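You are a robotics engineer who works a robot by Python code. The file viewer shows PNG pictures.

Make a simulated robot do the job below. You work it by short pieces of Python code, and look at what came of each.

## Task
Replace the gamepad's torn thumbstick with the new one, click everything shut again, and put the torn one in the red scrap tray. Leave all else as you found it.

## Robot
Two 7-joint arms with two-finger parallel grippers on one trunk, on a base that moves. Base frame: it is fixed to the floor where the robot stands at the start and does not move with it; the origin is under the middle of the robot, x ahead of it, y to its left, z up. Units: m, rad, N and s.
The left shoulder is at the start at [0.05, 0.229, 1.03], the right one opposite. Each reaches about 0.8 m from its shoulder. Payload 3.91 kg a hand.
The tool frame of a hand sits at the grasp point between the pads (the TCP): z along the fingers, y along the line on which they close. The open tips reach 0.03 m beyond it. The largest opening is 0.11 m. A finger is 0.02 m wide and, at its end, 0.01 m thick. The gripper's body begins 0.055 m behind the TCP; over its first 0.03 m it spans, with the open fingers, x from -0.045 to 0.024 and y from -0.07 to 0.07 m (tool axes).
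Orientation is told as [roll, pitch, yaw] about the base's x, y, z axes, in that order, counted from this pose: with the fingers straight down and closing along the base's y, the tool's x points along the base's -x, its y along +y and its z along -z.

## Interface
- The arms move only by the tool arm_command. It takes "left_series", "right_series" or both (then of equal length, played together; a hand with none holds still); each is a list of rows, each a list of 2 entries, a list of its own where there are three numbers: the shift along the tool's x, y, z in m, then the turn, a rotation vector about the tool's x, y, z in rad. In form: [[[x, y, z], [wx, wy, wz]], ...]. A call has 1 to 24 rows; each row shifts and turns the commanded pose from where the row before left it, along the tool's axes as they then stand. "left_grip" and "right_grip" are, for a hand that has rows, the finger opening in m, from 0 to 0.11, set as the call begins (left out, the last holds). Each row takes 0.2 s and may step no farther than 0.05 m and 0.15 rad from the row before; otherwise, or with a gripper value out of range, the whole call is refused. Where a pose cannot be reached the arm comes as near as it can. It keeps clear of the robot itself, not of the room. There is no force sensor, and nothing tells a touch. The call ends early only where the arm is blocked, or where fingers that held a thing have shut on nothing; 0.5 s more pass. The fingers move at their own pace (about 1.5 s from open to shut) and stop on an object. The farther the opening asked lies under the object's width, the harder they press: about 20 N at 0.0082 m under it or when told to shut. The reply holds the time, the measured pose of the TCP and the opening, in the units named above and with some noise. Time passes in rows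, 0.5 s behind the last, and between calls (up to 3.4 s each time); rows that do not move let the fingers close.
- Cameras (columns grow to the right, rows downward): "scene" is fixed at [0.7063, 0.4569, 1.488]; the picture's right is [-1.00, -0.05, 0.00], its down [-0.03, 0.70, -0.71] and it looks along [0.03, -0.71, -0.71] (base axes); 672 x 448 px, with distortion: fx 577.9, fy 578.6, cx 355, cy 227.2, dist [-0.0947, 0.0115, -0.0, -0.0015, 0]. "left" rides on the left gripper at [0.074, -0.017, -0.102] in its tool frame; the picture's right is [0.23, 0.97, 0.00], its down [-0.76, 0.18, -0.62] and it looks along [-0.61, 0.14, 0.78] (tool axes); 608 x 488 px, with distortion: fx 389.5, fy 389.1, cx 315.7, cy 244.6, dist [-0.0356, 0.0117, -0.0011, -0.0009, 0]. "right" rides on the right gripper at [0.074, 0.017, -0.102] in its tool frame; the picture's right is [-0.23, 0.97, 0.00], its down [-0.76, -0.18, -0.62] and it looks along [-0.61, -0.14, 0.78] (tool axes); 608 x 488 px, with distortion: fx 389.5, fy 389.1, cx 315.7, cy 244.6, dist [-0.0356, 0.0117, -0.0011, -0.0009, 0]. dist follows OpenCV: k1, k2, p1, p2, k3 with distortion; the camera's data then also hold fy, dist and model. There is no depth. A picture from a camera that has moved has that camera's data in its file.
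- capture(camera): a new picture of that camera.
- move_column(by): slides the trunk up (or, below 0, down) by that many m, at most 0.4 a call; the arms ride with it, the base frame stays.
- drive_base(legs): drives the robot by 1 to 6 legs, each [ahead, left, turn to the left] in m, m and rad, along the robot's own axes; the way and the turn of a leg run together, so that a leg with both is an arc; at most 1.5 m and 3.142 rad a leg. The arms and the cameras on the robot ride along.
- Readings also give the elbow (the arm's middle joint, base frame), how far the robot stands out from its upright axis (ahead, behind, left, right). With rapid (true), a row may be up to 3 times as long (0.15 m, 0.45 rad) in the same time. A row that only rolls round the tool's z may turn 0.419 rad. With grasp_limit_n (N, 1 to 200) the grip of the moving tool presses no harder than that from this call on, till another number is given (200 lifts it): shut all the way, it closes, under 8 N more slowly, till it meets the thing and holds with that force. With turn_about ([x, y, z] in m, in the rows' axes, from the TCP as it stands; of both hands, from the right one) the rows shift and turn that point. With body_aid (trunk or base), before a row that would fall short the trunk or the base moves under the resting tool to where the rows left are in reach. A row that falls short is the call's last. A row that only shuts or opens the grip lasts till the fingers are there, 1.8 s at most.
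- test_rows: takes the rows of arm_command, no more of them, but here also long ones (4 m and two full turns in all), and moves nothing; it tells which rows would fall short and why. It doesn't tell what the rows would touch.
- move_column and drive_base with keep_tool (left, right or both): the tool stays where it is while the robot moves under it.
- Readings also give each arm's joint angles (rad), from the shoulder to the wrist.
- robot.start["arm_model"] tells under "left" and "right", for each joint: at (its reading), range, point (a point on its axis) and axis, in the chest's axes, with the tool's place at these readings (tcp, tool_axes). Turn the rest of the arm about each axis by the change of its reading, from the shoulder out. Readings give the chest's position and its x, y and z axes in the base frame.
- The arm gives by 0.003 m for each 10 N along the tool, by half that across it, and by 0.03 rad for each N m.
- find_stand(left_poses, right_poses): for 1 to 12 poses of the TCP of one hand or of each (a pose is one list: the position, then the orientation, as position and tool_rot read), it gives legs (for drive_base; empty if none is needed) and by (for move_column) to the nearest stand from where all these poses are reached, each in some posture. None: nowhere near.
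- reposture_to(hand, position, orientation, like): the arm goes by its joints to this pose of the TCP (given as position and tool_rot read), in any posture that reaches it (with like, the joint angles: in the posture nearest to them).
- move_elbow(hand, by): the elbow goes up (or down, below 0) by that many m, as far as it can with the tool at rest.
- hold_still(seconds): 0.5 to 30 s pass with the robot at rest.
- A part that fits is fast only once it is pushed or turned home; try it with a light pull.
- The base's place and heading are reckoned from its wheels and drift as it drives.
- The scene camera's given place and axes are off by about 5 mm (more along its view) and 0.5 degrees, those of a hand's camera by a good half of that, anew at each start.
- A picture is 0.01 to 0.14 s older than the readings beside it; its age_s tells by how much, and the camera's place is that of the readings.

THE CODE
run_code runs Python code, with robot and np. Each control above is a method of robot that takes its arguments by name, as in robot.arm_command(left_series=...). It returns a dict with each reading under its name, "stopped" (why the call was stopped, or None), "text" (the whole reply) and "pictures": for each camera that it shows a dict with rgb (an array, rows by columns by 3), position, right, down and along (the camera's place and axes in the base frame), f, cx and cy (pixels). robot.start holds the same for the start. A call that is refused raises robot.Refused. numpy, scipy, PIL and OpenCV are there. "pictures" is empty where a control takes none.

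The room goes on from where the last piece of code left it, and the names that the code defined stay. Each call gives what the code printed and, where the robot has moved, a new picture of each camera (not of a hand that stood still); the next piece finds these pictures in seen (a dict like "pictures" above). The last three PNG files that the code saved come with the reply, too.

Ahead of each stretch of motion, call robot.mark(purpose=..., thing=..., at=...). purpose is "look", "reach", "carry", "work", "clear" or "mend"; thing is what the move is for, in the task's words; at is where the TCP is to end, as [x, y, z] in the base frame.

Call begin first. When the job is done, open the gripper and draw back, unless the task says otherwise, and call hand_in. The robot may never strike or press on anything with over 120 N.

Request:
begin()

```text
The code runs in /workdir/runs/start0.
t: 0.0
left_position: [0.4878, 0.1584, 0.9507]
left_tool_rot: [0.001, -0.001, 0.002]
left_gripper_width: 0.1102
left_joint angles: [1.484, 0.55, -1.086, 1.583, 1.494, -2.011, 0.997]
left_elbow: [0.3227, 0.3748, 1.0173]
right_position: [0.388, -0.1529, 0.986]
right_tool_rot: [0.002, -0.001, -0.002]
right_gripper_width: 0.1101
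right_joint angles: [1.588, 0.677, -1.096, 1.951, -1.365, 2.011, -1.817]
right_elbow: [0.304, -0.4091, 1.0433]
trunk travel left (down, up): [-0.25, 0.253]
robot x, y, heading: [-0.0003, -0.0011, 0.001]
stands out: [0.535, 0.295, 0.449, 0.478]
chest position: [-0.0002, -0.0002, 1.0296]
chest axes: [[1.0, 0.0, 0.0], [0.0, 1.0, 0.0], [0.0, 0.0, 1.0]]
at 0 s; pictures: scene, right, left
```

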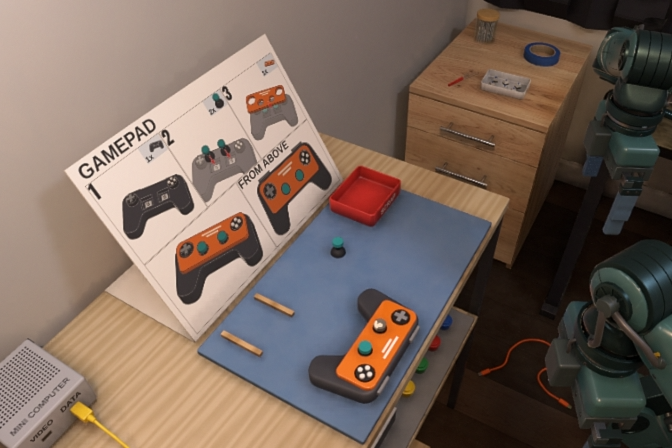

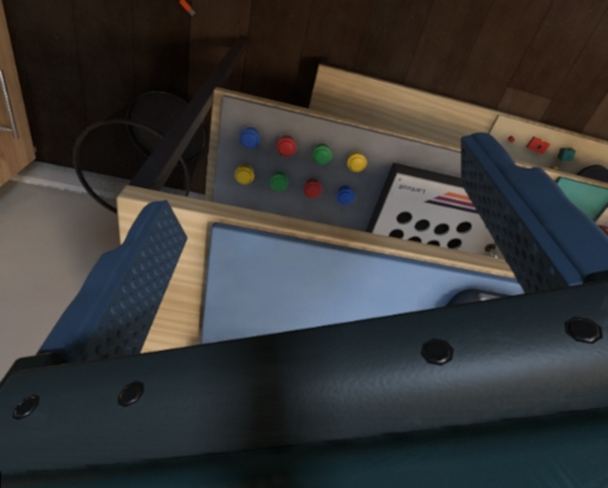

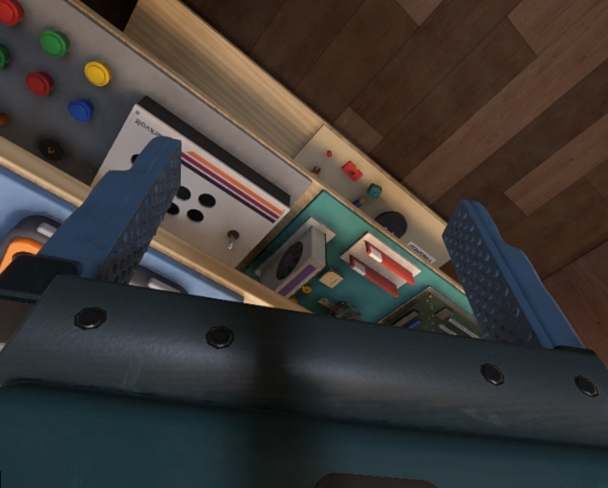

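```python
import cv2, os
from PIL import Image
print(robot.start.keys())
print(robot.start['text'])
print(robot.start['arm_model'])
P=robot.start['pictures']
for k,v in P.items():
    print(k,{a:b for a,b in v.items() if a!='rgb'})
def crop(img,x0,y0,x1,y1,s,name):
    c=img[y0:y1,x0:x1]
    c=cv2.resize(c,None,fx=s,fy=s,interpolation=cv2.INTER_CUBIC)
    Image.fromarray(c).save(name)
sc=P['scene']['rgb']
crop(sc,60,25,350,345,4,'a.png')
crop(sc,295,275,435,415,8,'b.png')
crop(sc,200,150,420,370,5,'c.png')
```

```text
dict_keys(['stopped', 'text', 't', 'left_position', 'left_tool_rot', 'left_gripper_width', 'left_joint angles', 'left_elbow', 'right_position', 'right_tool_rot', 'right_gripper_width', 'right_joint angles', 'right_elbow', 'trunk travel left (down, up)', 'robot x, y, heading', 'stands out', 'chest position', 'chest axes', 'pictures', 'arm_model'])
t: 0.0
left_position: [0.4878, 0.1584, 0.9507]
left_tool_rot: [0.001, -0.001, 0.002]
left_gripper_width: 0.1102
left_joint angles: [1.484, 0.55, -1.086, 1.583, 1.494, -2.011, 0.997]
left_elbow: [0.3227, 0.3748, 1.0173]
right_position: [0.388, -0.1529, 0.986]
right_tool_rot: [0.002, -0.001, -0.002]
right_gripper_width: 0.1101
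right_joint angles: [1.588, 0.677, -1.096, 1.951, -1.365, 2.011, -1.817]
right_elbow: [0.304, -0.4091, 1.0433]
trunk travel left (down, up): [-0.25, 0.253]
robot x, y, heading: [-0.0003, -0.0011, 0.001]
stands out: [0.535, 0.295, 0.449, 0.478]
chest position: [-0.0002, -0.0002, 1.0296]
chest axes: [[1.0, 0.0, 0.0], [0.0, 1.0, 0.0], [0.0, 0.0, 1.0]]
{'left': {'at': [1.48405, 0.55065, -1.08577, 1.58232, 1.4947, -2.0101, 0.99658], 'range': [[-1.15192, 2.96706], [-0.40143, 2.56563], [-2.56563, 2.56563], [0.03491, 2.51327], [-2.86234, 2.86234], [-2.00713, 2.00713], [-3.00197, 3.00197]], 'point': [[0.05, 0.1646, 0.0], [0.05, 0.229, 0.0], [0.129, 0.2777, -0.0069], [0.3232, 0.3761, -0.0144], [0.3875, 0.3135, 0.025], [0.4878, 0.1584, 0.1118], [0.4878, 0.1584, 0.0568]], 'axis': [[0.0, -1.0, 0.0], [0.0866, 0.0, 0.9962], [-0.849, -0.5232, 0.0738], [0.1664, -0.3973, -0.9025], [-0.4916, 0.7599, -0.4252], [-0.8396, -0.5432, 0.0], [0.0, 0.0, 1.0]], 'slides': [False, False, False, False, False, False, False], 'tcp': [0.4878, 0.1584, -0.0782], 'tool_axes': [[-1.0, 0.0, 0.0], [0.0, 1.0, 0.0], [0.0, 0.0, -1.0]]}, 'right': {'at': [1.5879, 0.67719, -1.09676, 1.95093, -1.3652, 2.00992, -1.81724], 'range': [[-1.15192, 2.96706], [-0.40143, 2.56563], [-2.56563, 2.56563], [0.03491, 2.51327], [-2.86234, 2.86234], [-2.00713, 2.00713], [-3.00197, 3.00197]], 'point': [[0.05, -0.1646, 0.0], [0.05, -0.229, 0.0], [0.1225, -0.2873, 0.0012], [0.3025, -0.4094, 0.0135], [0.3423, -0.3318, 0.0582], [0.3875, -0.153, 0.1455], [0.3875, -0.1528, 0.0905]], 'axis': [[0.0, -1.0, 0.0], [0.0172, 0.0, -0.9999], [0.7792, -0.6267, 0.0134], [-0.3013, -0.3558, 0.8847], [0.2212, 0.8764, 0.4278], [-0.9695, 0.2451, -0.0009], [0.0016, 0.0026, -1.0]], 'slides': [False, False, False, False, False, False, False], 'tcp': [0.3877, -0.1525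, -0.0445], 'tool_axes': [[-1.0, 0.0012, -0.0015], [0.0012, 1.0, 0.0026], [0.0016, 0.0026, -1.0]]}}
scene {'position': array([0.7063, 0.4569, 1.488 ]), 'right': array([-0.9988, -0.0487,  0.    ]), 'down': array([-0.0344,  0.7045, -0.7089]), 'along': array([ 0.0345, -0.708 , -0.7053]), 'f': 577.9, 'cx': 355.0, 'cy': 227.2, 'fy': 578.6, 'dist': array([-0.0947,  0.0115, -0.    , -0.0015,  0.    ]), 'model': 'radial', 'age_s': 0.105}
right {'position': array([ 0.3154, -0.136 ,  1.0876]), 'right': array([0.2276, 0.9738, 0.0031]), 'down': array([ 0.7603, -0.1796,  0.6242]), 'along': array([ 0.6084, -0.1397, -0.7812]), 'f': 389.5, 'cx': 315.7, 'cy': 244.6, 'fy': 389.1, 'dist': array([-0.0356,  0.0117, -0.0011, -0.0009,  0.    ]), 'model': 'radial', 'age_s': 0.086}
left {'position': array([0.4147, 0.1411, 1.0536]), 'right': array([-0.228 ,  0.9737,  0.0017]), 'down': array([0.7615, 0.1773, 0.6234]), 'along': array([ 0.6067,  0.1434, -0.7819]), 'f': 389.5, 'cx': 315.7, 'cy': 244.6, 'fy': 389.1, 'dist': array([-0.0356,  0.0117, -0.0011, -0.0009,  0.    ]), 'model': 'radial', 'age_s': 0.114}
at 0 s; pictures: a.png, b.png, c.png
```

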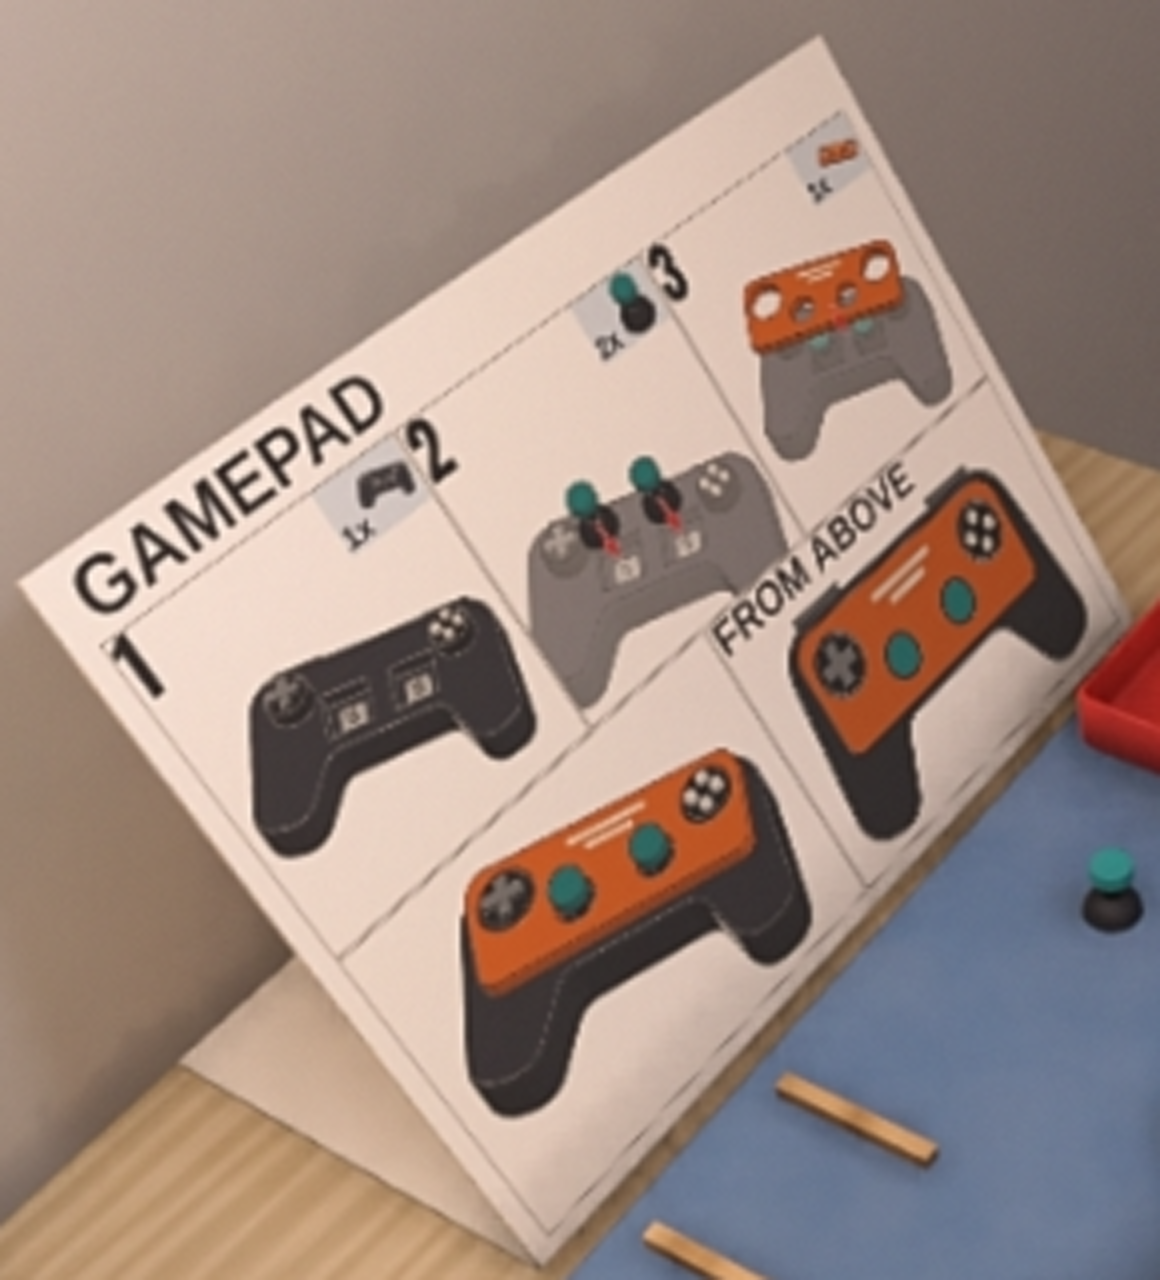

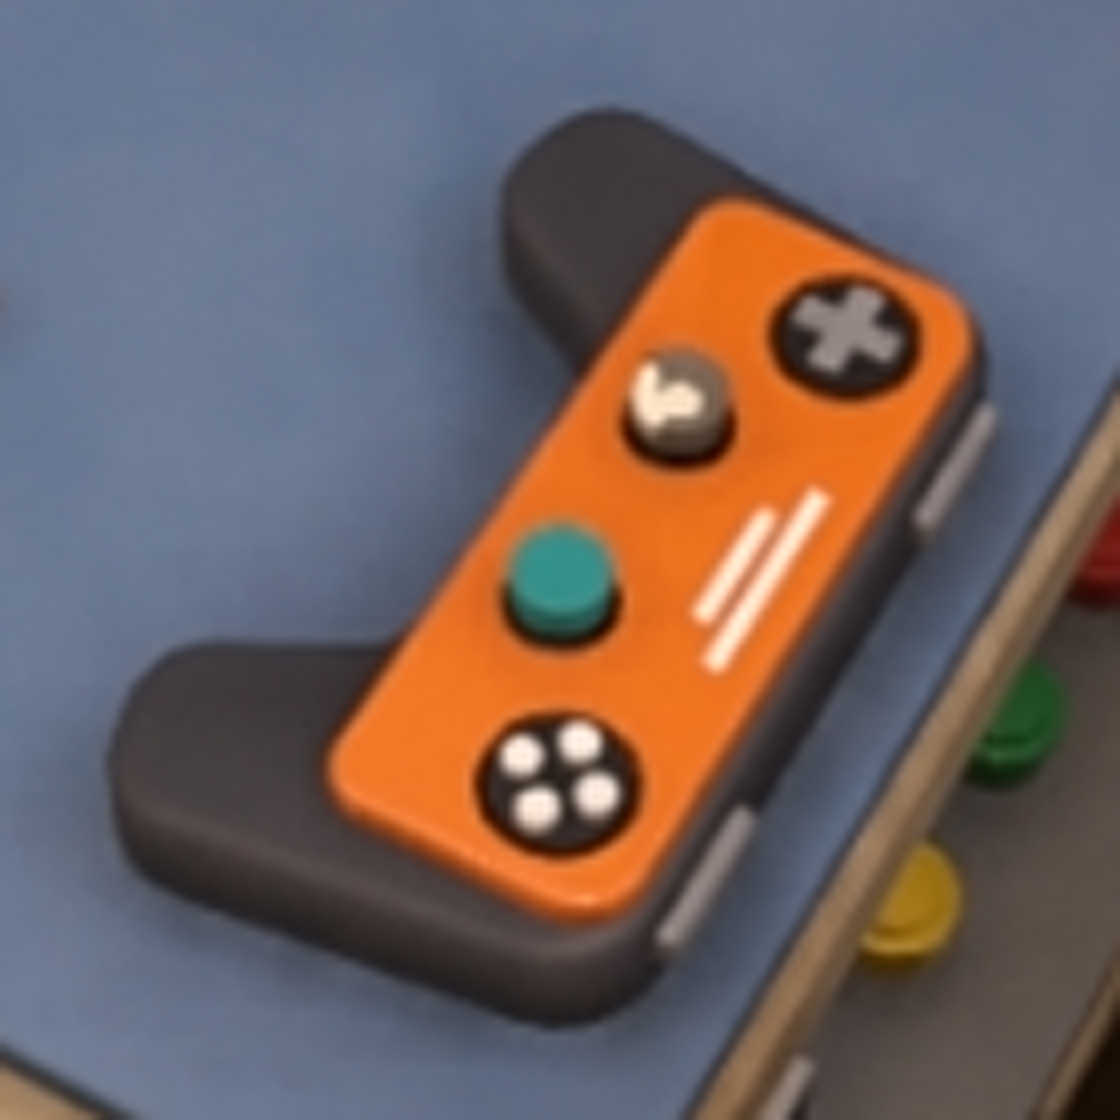

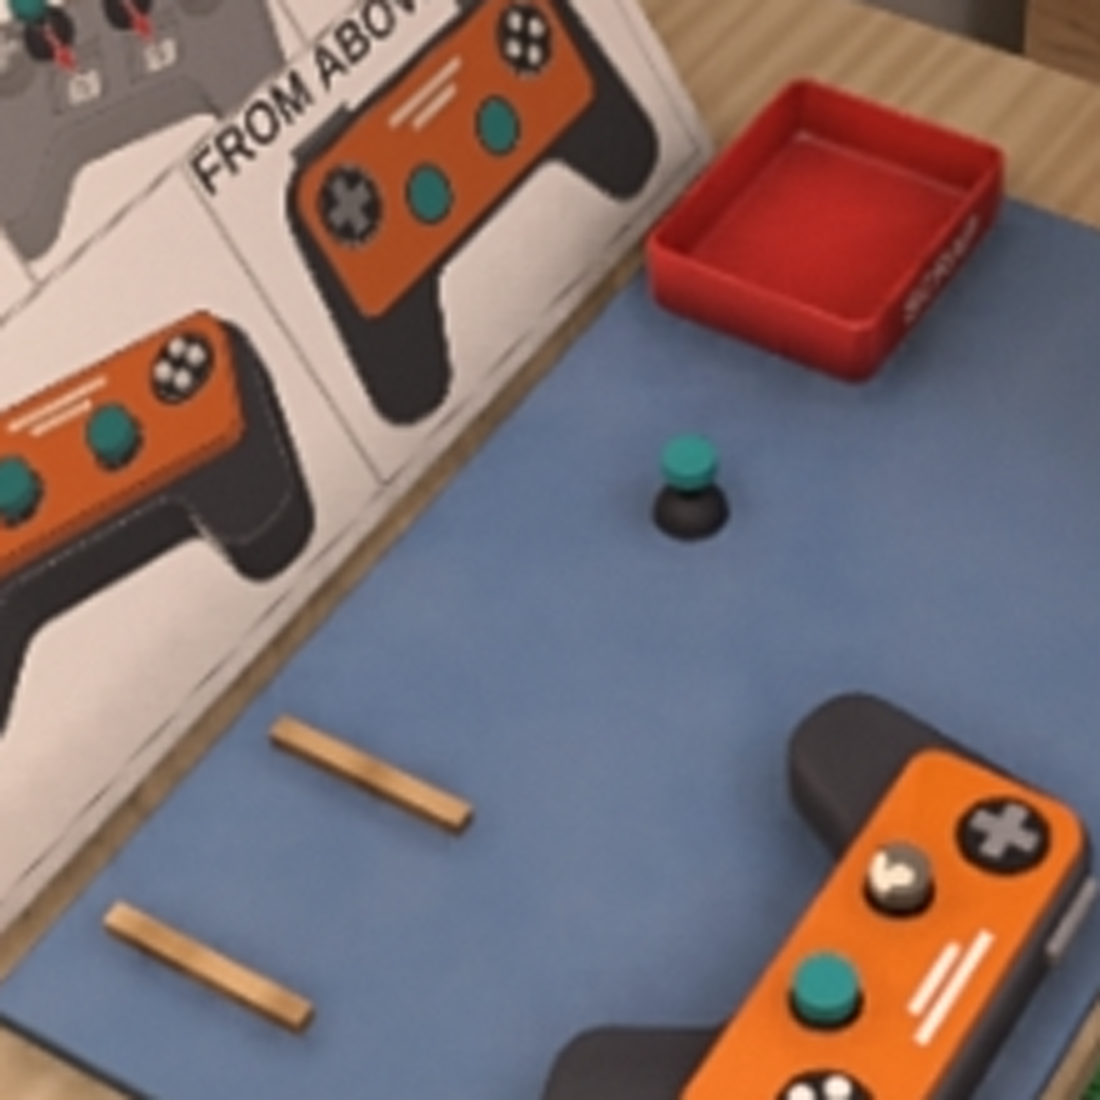

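```python
def cap(cam,n=8):
    ps=[robot.capture(camera=cam)['pictures'][cam] for _ in range(n)]
    p=dict(ps[-1]); p['rgb']=np.clip(np.mean([q['rgb'].astype(float) for q in ps],0)+.5,0,255).astype(np.uint8)
    for k in ['position','right','down','along']:
        p[k]=np.mean([q[k] for q in ps],0)
    return p
def KD(p):
    return np.array([[p['f'],0,p['cx']],[0,p['fy'],p['cy']],[0,0,1.]]),np.array(p['dist'],float)
def Rc(p): return np.array([p['right'],p['down'],p['along']]).T
def ray(p,uv):
    K,D=KD(p)
    x=cv2.undistortPointsIter(np.array([[uv]],float),K,D,None,None,(3,100,1e-9))[0,0]
    d=Rc(p)@np.array([x[0],x[1],1]); return d/np.linalg.norm(d)
def onz(p,uv,z):
    d=ray(p,uv); return p['position']+d*(z-p['position'][2])/d[2]
def proj(p,X):
    K,D=KD(p); X=np.atleast_2d(X).astype(float)
    Xc=(X-p['position'])@np.linalg.inv(Rc(p)).T
    return cv2.projectPoints(Xc,np.zeros(3),np.zeros(3),K,D)[0][:,0]
def tri(*obs):
    A=np.zeros((3,3));b=np.zeros(3)
    for p,uv in obs:
        d=ray(p,uv);M=np.eye(3)-np.outer(d,d);A+=M;b+=M@p['position']
    X=np.linalg.solve(A,b)
    return X,[np.round(proj(p,X)[0]-uv,1) for p,uv in obs]
r=robot.capture(camera='scene'); print(r['text'])
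S0=cap('scene',12);L0=cap('left');R0=cap('right')
print(robot.capture(camera='scene')['text'])
crop(S0['rgb'],0,0,672,448,2.2,'a.png')
crop(R0['rgb'],100,160,608,380,3,'b.png')
crop(L0['rgb'],0,120,340,340,4,'c.png')
```

```text
taken
taken
at 0 s; pictures: a.png, b.png, c.png
```

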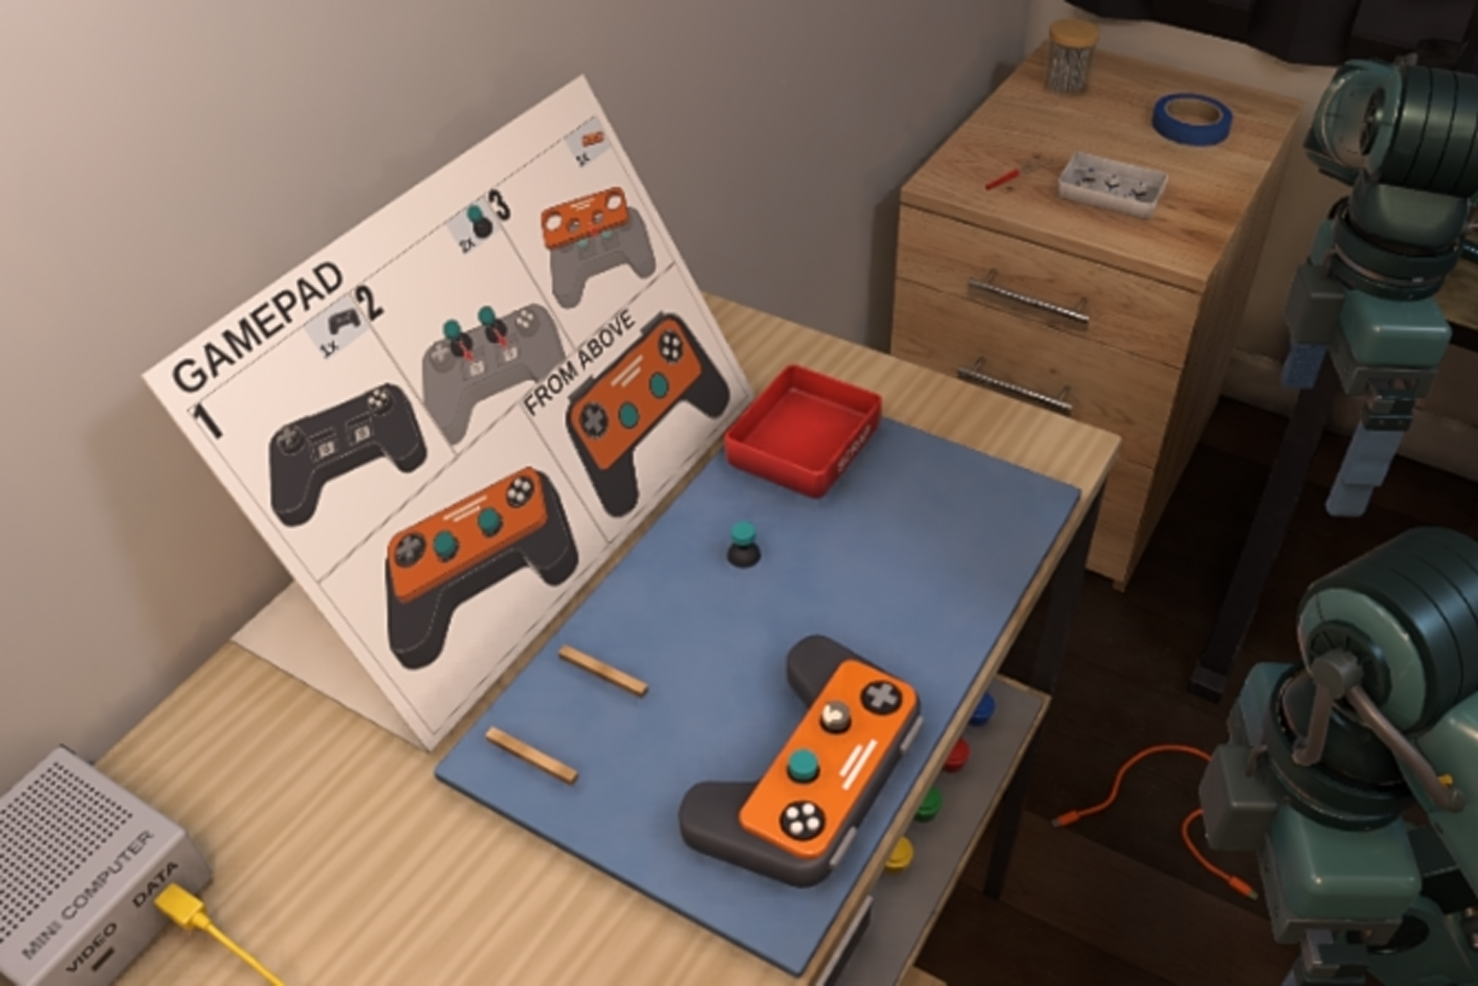

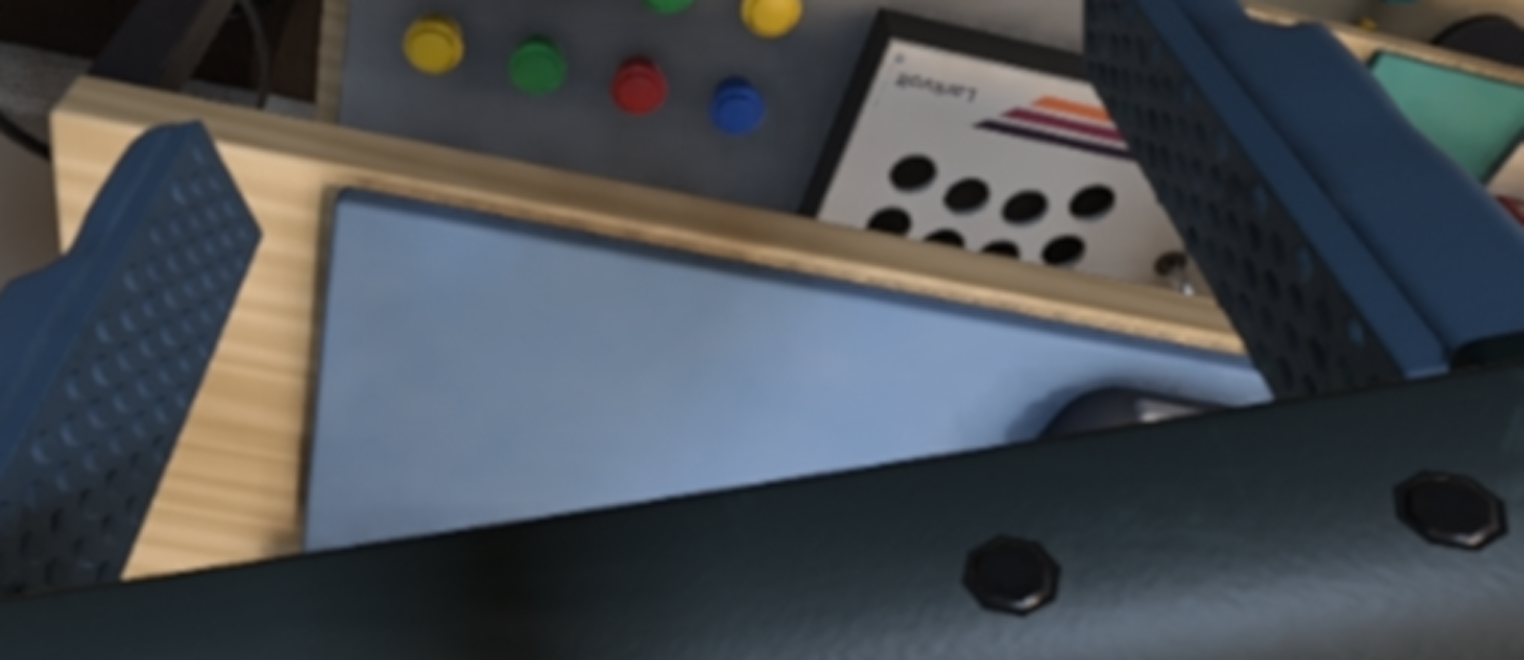

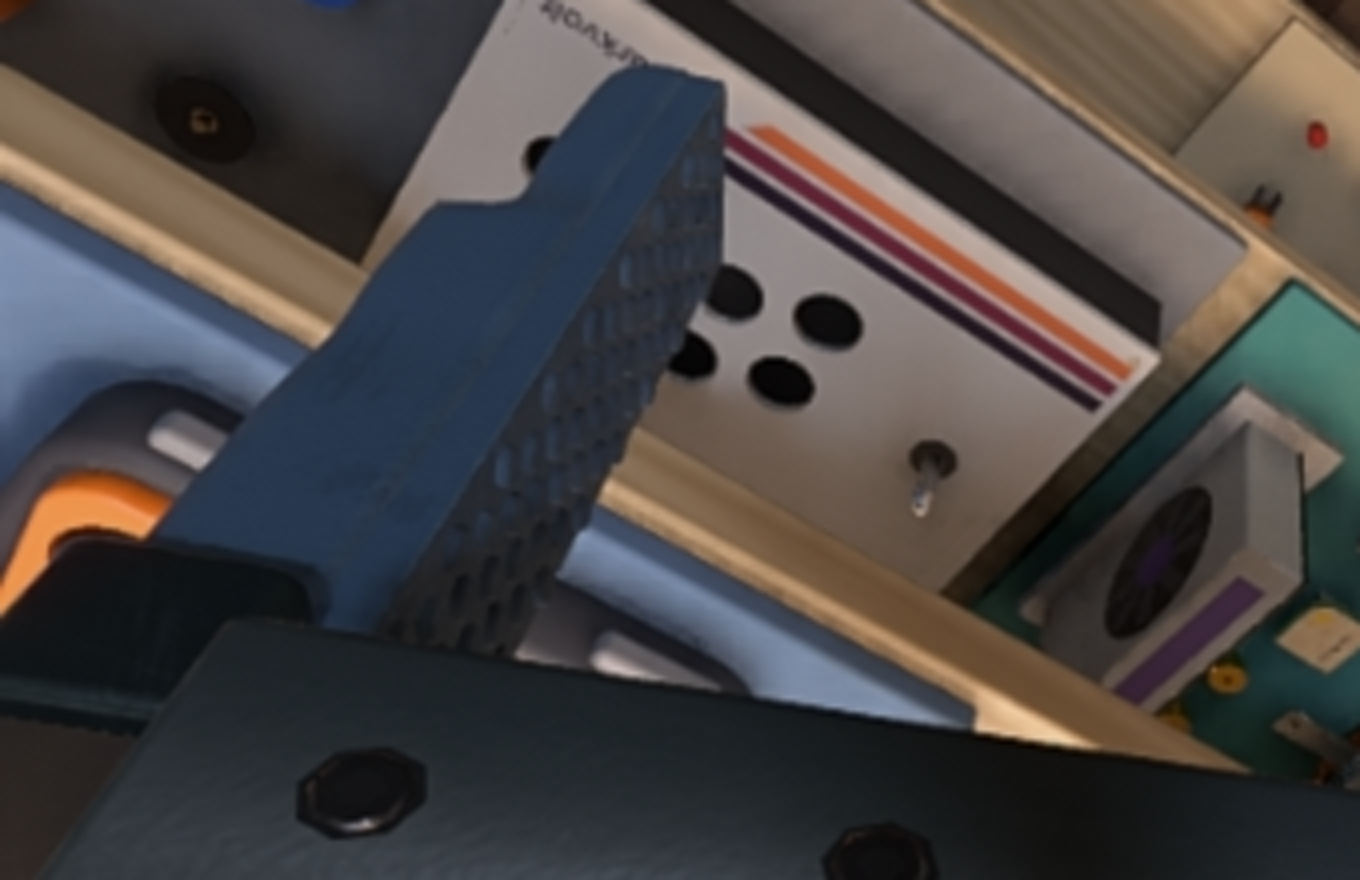

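```python
def un(uv,x0,y0,s): return np.array([(uv[0]+.5)/s-.5+x0,(uv[1]+.5)/s-.5+y0])
s=lambda u,v: un((u,v),0,0,2.2)
r_=lambda u,v: un((u,v),100,160,3)
l_=lambda u,v: un((u,v),0,120,4)
print('mat corner R',tri((S0,s(1080,489)),(R0,r_(338,196))))
print('table corner',tri((S0,s(1120,437)),(R0,r_(52,112))))
print('mat corner L',tri((S0,s(799,972)),(L0,l_(972,722))))
print('shoulder btn end',tri((S0,un((990,408),295,275,8)),(L0,l_(152,432)),(R0,r_(1140,410))))
print('yellow',tri((S0,s(898,851)),(R0,(357,162)),(L0,(97,73))))
for z in (0.76,0.78,0.8):
  print(z)
  for n,uv in dict(m1=(1080,489),m2=(799,972),m3=(436,772),stick=(743,554),tray=(803,430),r1a=(563,651),r1b=(645,688),r2a=(490,733),r2b=(574,775)).items():
    print(n,onz(S0,s(*uv),z).round(4))
```

```text
mat corner R (array([ 0.50409066, -0.27920013,  0.78280764]), [array([-0.6, -1.5]), array([ 1.8, -2.4])])
table corner (array([ 0.45886783, -0.35821983,  0.77172628]), [array([-0.7, -2.2]), array([ 3.1, -3.5])])
mat corner L (array([0.71155267, 0.1350286 , 0.78277339]), [array([0.1, 0.5]), array([-0.6,  0.2])])
shoulder btn end (array([ 0.64041614, -0.03377231,  0.80578316]), [array([-0.9, -0.6]), array([-1.2, -0.3]), array([ 1.3, -1.3])])
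yellow (array([ 0.6331733 , -0.13131645,  0.46587065]), [array([-1.6, -1.2]), array([ 1.6, -1.8]), array([-1., -1.])])
0.76
m1 [ 0.4968 -0.2992  0.76  ]
m2 [0.7119 0.124  0.76  ]
m3 [ 0.9619 -0.0035  0.76  ]
stick [ 0.7691 -0.2134  0.76  ]
tray [ 0.7277 -0.3605  0.76  ]
r1a [ 0.8932 -0.1111  0.76  ]
r1b [ 0.8294 -0.0811  0.76  ]
r2a [ 0.9318 -0.037   0.76  ]
r2b [ 0.8682 -0.0066  0.76  ]
0.78
m1 [ 0.5026 -0.2784  0.78  ]
m2 [0.7118 0.1331 0.78  ]
m3 [0.9549 0.0091 0.78  ]
stick [ 0.7673 -0.195   0.78  ]
tray [ 0.7271 -0.338   0.78  ]
r1a [ 0.8881 -0.0955  0.78  ]
r1b [ 0.826  -0.0663  0.78  ]
r2a [ 0.9256 -0.0235  0.78  ]
r2b [0.8637 0.0061 0.78  ]
0.8
m1 [ 0.5083 -0.2577  0.8   ]
m2 [0.7116 0.1423 0.8   ]
m3 [0.9479 0.0218 0.8   ]
stick [ 0.7656 -0.1766  0.8   ]
tray [ 0.7265 -0.3156  0.8   ]
r1a [ 0.883  -0.0799  0.8   ]
r1b [ 0.8226 -0.0516  0.8   ]
r2a [ 0.9194 -0.0099  0.8   ]
r2b [0.8593 0.0188 0.8   ]
at 0 s; pictures: none, as the robot has not moved
```

```python
def ortho(p,cx,cy,z,half,res,name=None,grid=0.02,ang=0.0):
    # picture: up = +x' , left = +y'
    n=int(2*half/res)
    ii,jj=np.mgrid[0:n,0:n]
    a=half-(ii+.5)*res; b=half-(jj+.5)*res
    c,s_=np.cos(ang),np.sin(ang)
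    X=np.stack([cx+c*a-s_*b,cy+s_*a+c*b,np.full(a.shape,z)],-1).reshape(-1,3)
    K,D=KD(p)
    Xc=(X-p['position'])@np.linalg.inv(Rc(p)).T
    x=Xc[:,0]/Xc[:,2];y=Xc[:,1]/Xc[:,2];r2=x*x+y*y
    k=1+D[0]*r2+D[1]*r2*r2
    xd=x*k+2*D[2]*x*y+D[3]*(r2+2*x*x); yd=y*k+D[2]*(r2+2*y*y)+2*D[3]*x*y
    u=(K[0,0]*xd+K[0,2]).reshape(n,n).astype(np.float32);v=(K[1,1]*yd+K[1,2]).reshape(n,n).astype(np.float32)
    im=cv2.remap(p['rgb'],u,v,cv2.INTER_CUBIC)
    raw=im.copy()
    if grid:
        m=int(half/grid)
        for g in range(-m,m+1):
            q=int((half-g*grid)/res)
            ov=im.copy()
            cv2.line(ov,(0,q),(n,q),(255,255,0),1);cv2.line(ov,(q,0),(q,n),(255,255,0),1)
            im=cv2.addWeighted(ov,.35 if g else .8,im,.65 if g else .2,0)
            cv2.putText(im,'%d'%round(g*grid*1000),(2,q-2),0,.4,(255,255,0),1);cv2.putText(im,'%d'%round(g*grid*1000),(q+2,12),0,.4,(255,255,0),1)
    if name: Image.fromarray(im).save(name)
    return raw
ortho(S0,0.73,-0.1,0.783,0.3,0.0005,'a.png',0.05)
ortho(S0,0.70,0.02,0.815,0.12,0.0002,'b.png',0.02)
src=np.float32([s(143,375),s(583,74),s(755,400),s(430,750)]);dst=np.float32([[0,0],[1500,0],[1500,1060],[0,1060]])
Image.fromarray(cv2.warpPerspective(S0['rgb'],cv2.getPerspectiveTransform(src,dst),(1500,1060),flags=cv2.INTER_CUBIC)).save('c.png')
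```

```text
at 0 s; pictures: a.png, b.png, c.png
```

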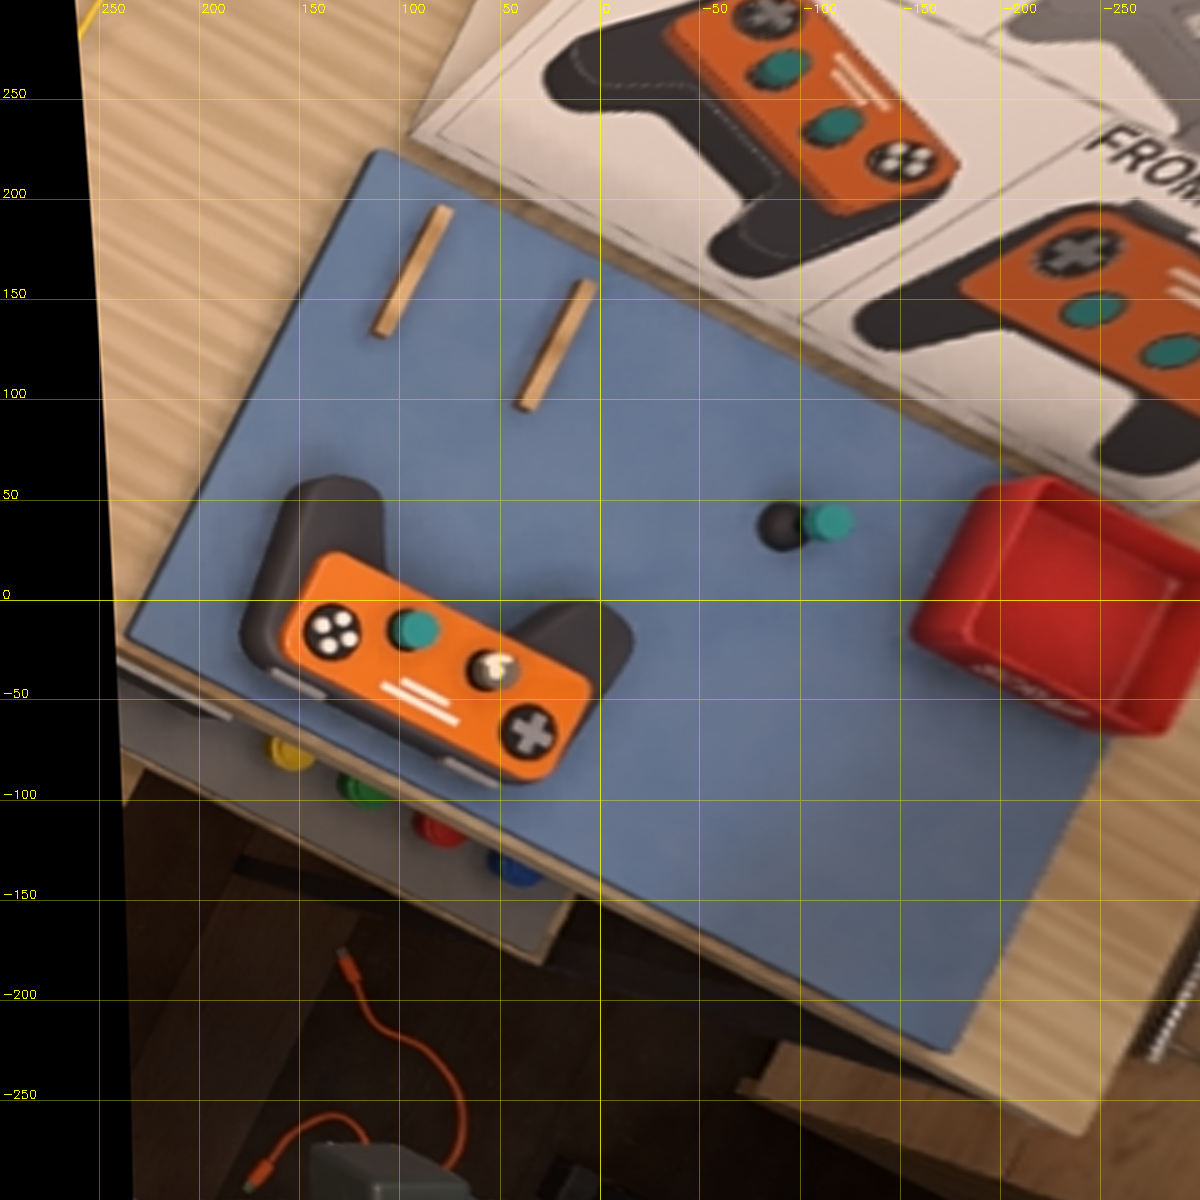

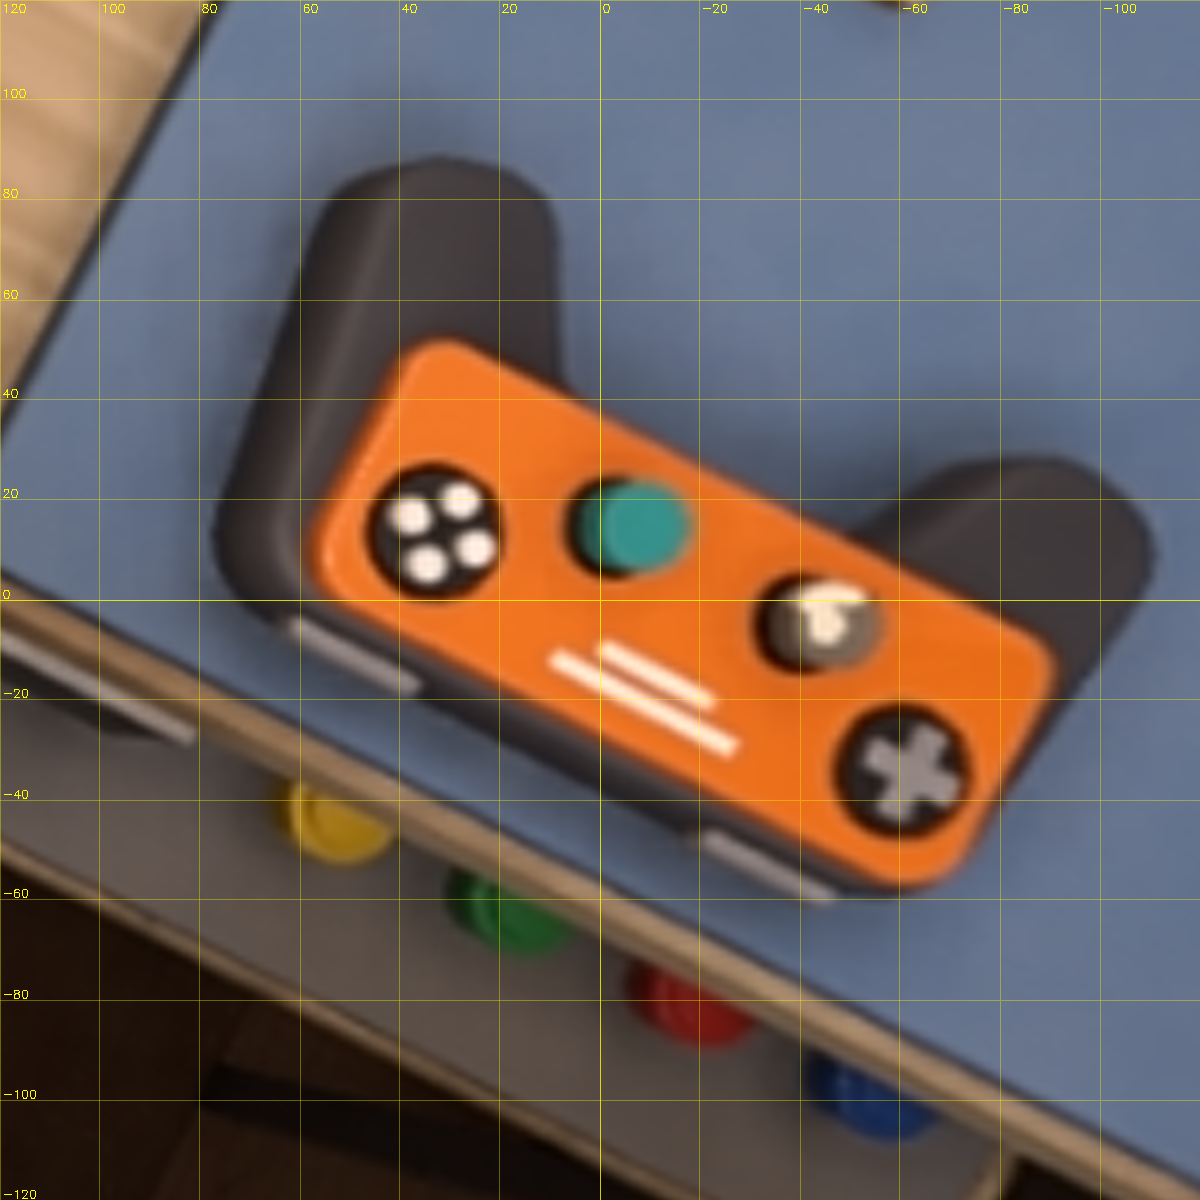

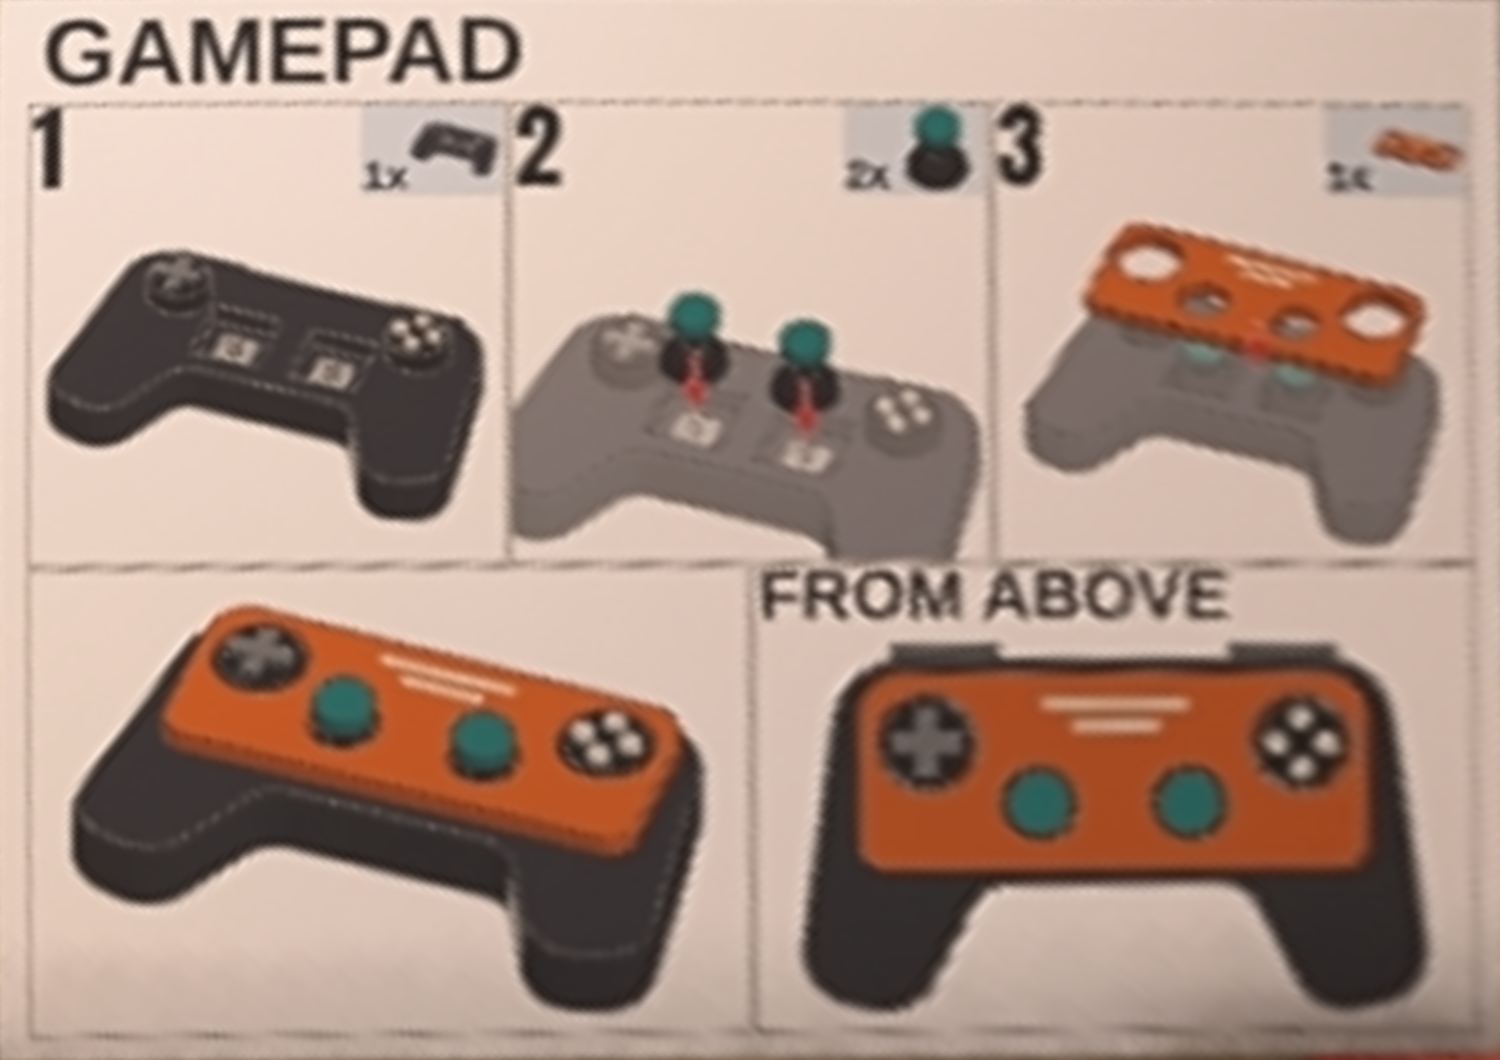

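```python
from scipy.spatial.transform import Rotation as Rot
from scipy.optimize import least_squares
TA=-0.464
U=np.array([np.cos(TA),np.sin(TA),0]);V=np.array([-np.sin(TA),np.cos(TA),0]);Z=np.array([0,0,1.])
def uv(X): X=np.asarray(X); return np.array([X@U,X@V,X[...,2]]).T.round(4)
def W(u,v,z): return u*U+v*V+z*Z
X,e=tri((S0,s(1049,697)),(R0,(216,88)));print('shelf',uv(X),e)
X,e=tri((L0,(324,125)),(R0,(499,115)));print('low shelf mat',uv(X),e)
zz=X[2]
print('low shelf edge',uv(onz(R0,(319,65),zz)),uv(onz(L0,(185,0),zz)),uv(onz(L0,(445,222),zz)))
print('table edge',uv(onz(S0,s(1120,437),.78)),uv(onz(S0,s(812,975),.78)))
for q in [(300,0),(607,0),(607,330),(450,200)]: print('floor seen',uv(onz(L0,q,0)))
R0T=np.diag([-1.,1,-1])
def RT(rpy): return Rot.from_euler('xyz',rpy).as_matrix()@R0T
def RPY(R): return Rot.from_matrix(R@R0T).as_euler('xyz')
RR=RT([0,0,TA+np.pi/2])
RL=RT([0,-np.pi/4,TA-np.pi/2]); print(uv(RL.T))
rp=[list(W(*p))+list(RPY(RR)) for p in [(0.623,0.315,0.84),(0.623,0.315,0.92),(0.801,0.354,0.82),(0.801,0.354,0.88),(0.772,0.172,0.83),(0.798,0.031,0.83),(0.798,0.031,0.89)]]
lp=[list(W(0.665,0.39,0.84))+list(RPY(RL))]
r=robot.find_stand(left_poses=lp,right_poses=rp);print(r['text'] if r else r)
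crop(S0['rgb'],520,10,672,250,5,'a.png')
crop(S0['rgb'],520,230,672,448,5,'b.png')
```

```text
shelf [ 0.571  -0.0924  0.4249] [array([-0.5, -0.6]), array([ 0.5, -0.9])]
low shelf mat [0.5826 0.5695 0.0976] [array([-0.1,  0.2]), array([ 0.1, -0.3])]
low shelf edge [0.5756 0.0865 0.0976] [0.5612 0.1665 0.0976] [0.5766 1.045  0.0976]
table edge [ 0.5659 -0.1002  0.78  ] [0.5695 0.4355 0.78  ]
floor seen [0.4169 0.3579 0.    ]
floor seen [-0.0482  0.9079  0.    ]
floor seen [0.5135 2.1191 0.    ]
floor seen [0.5392 1.0637 0.    ]
[[-0.      0.7071 -0.7071]
 [ 1.      0.      0.    ]
 [ 0.     -0.7071 -0.7071]]
legs: [[0.375, 0.225, 0.0]]
by: 0.0
at 0 s; pictures: scene, a.png, b.png
```

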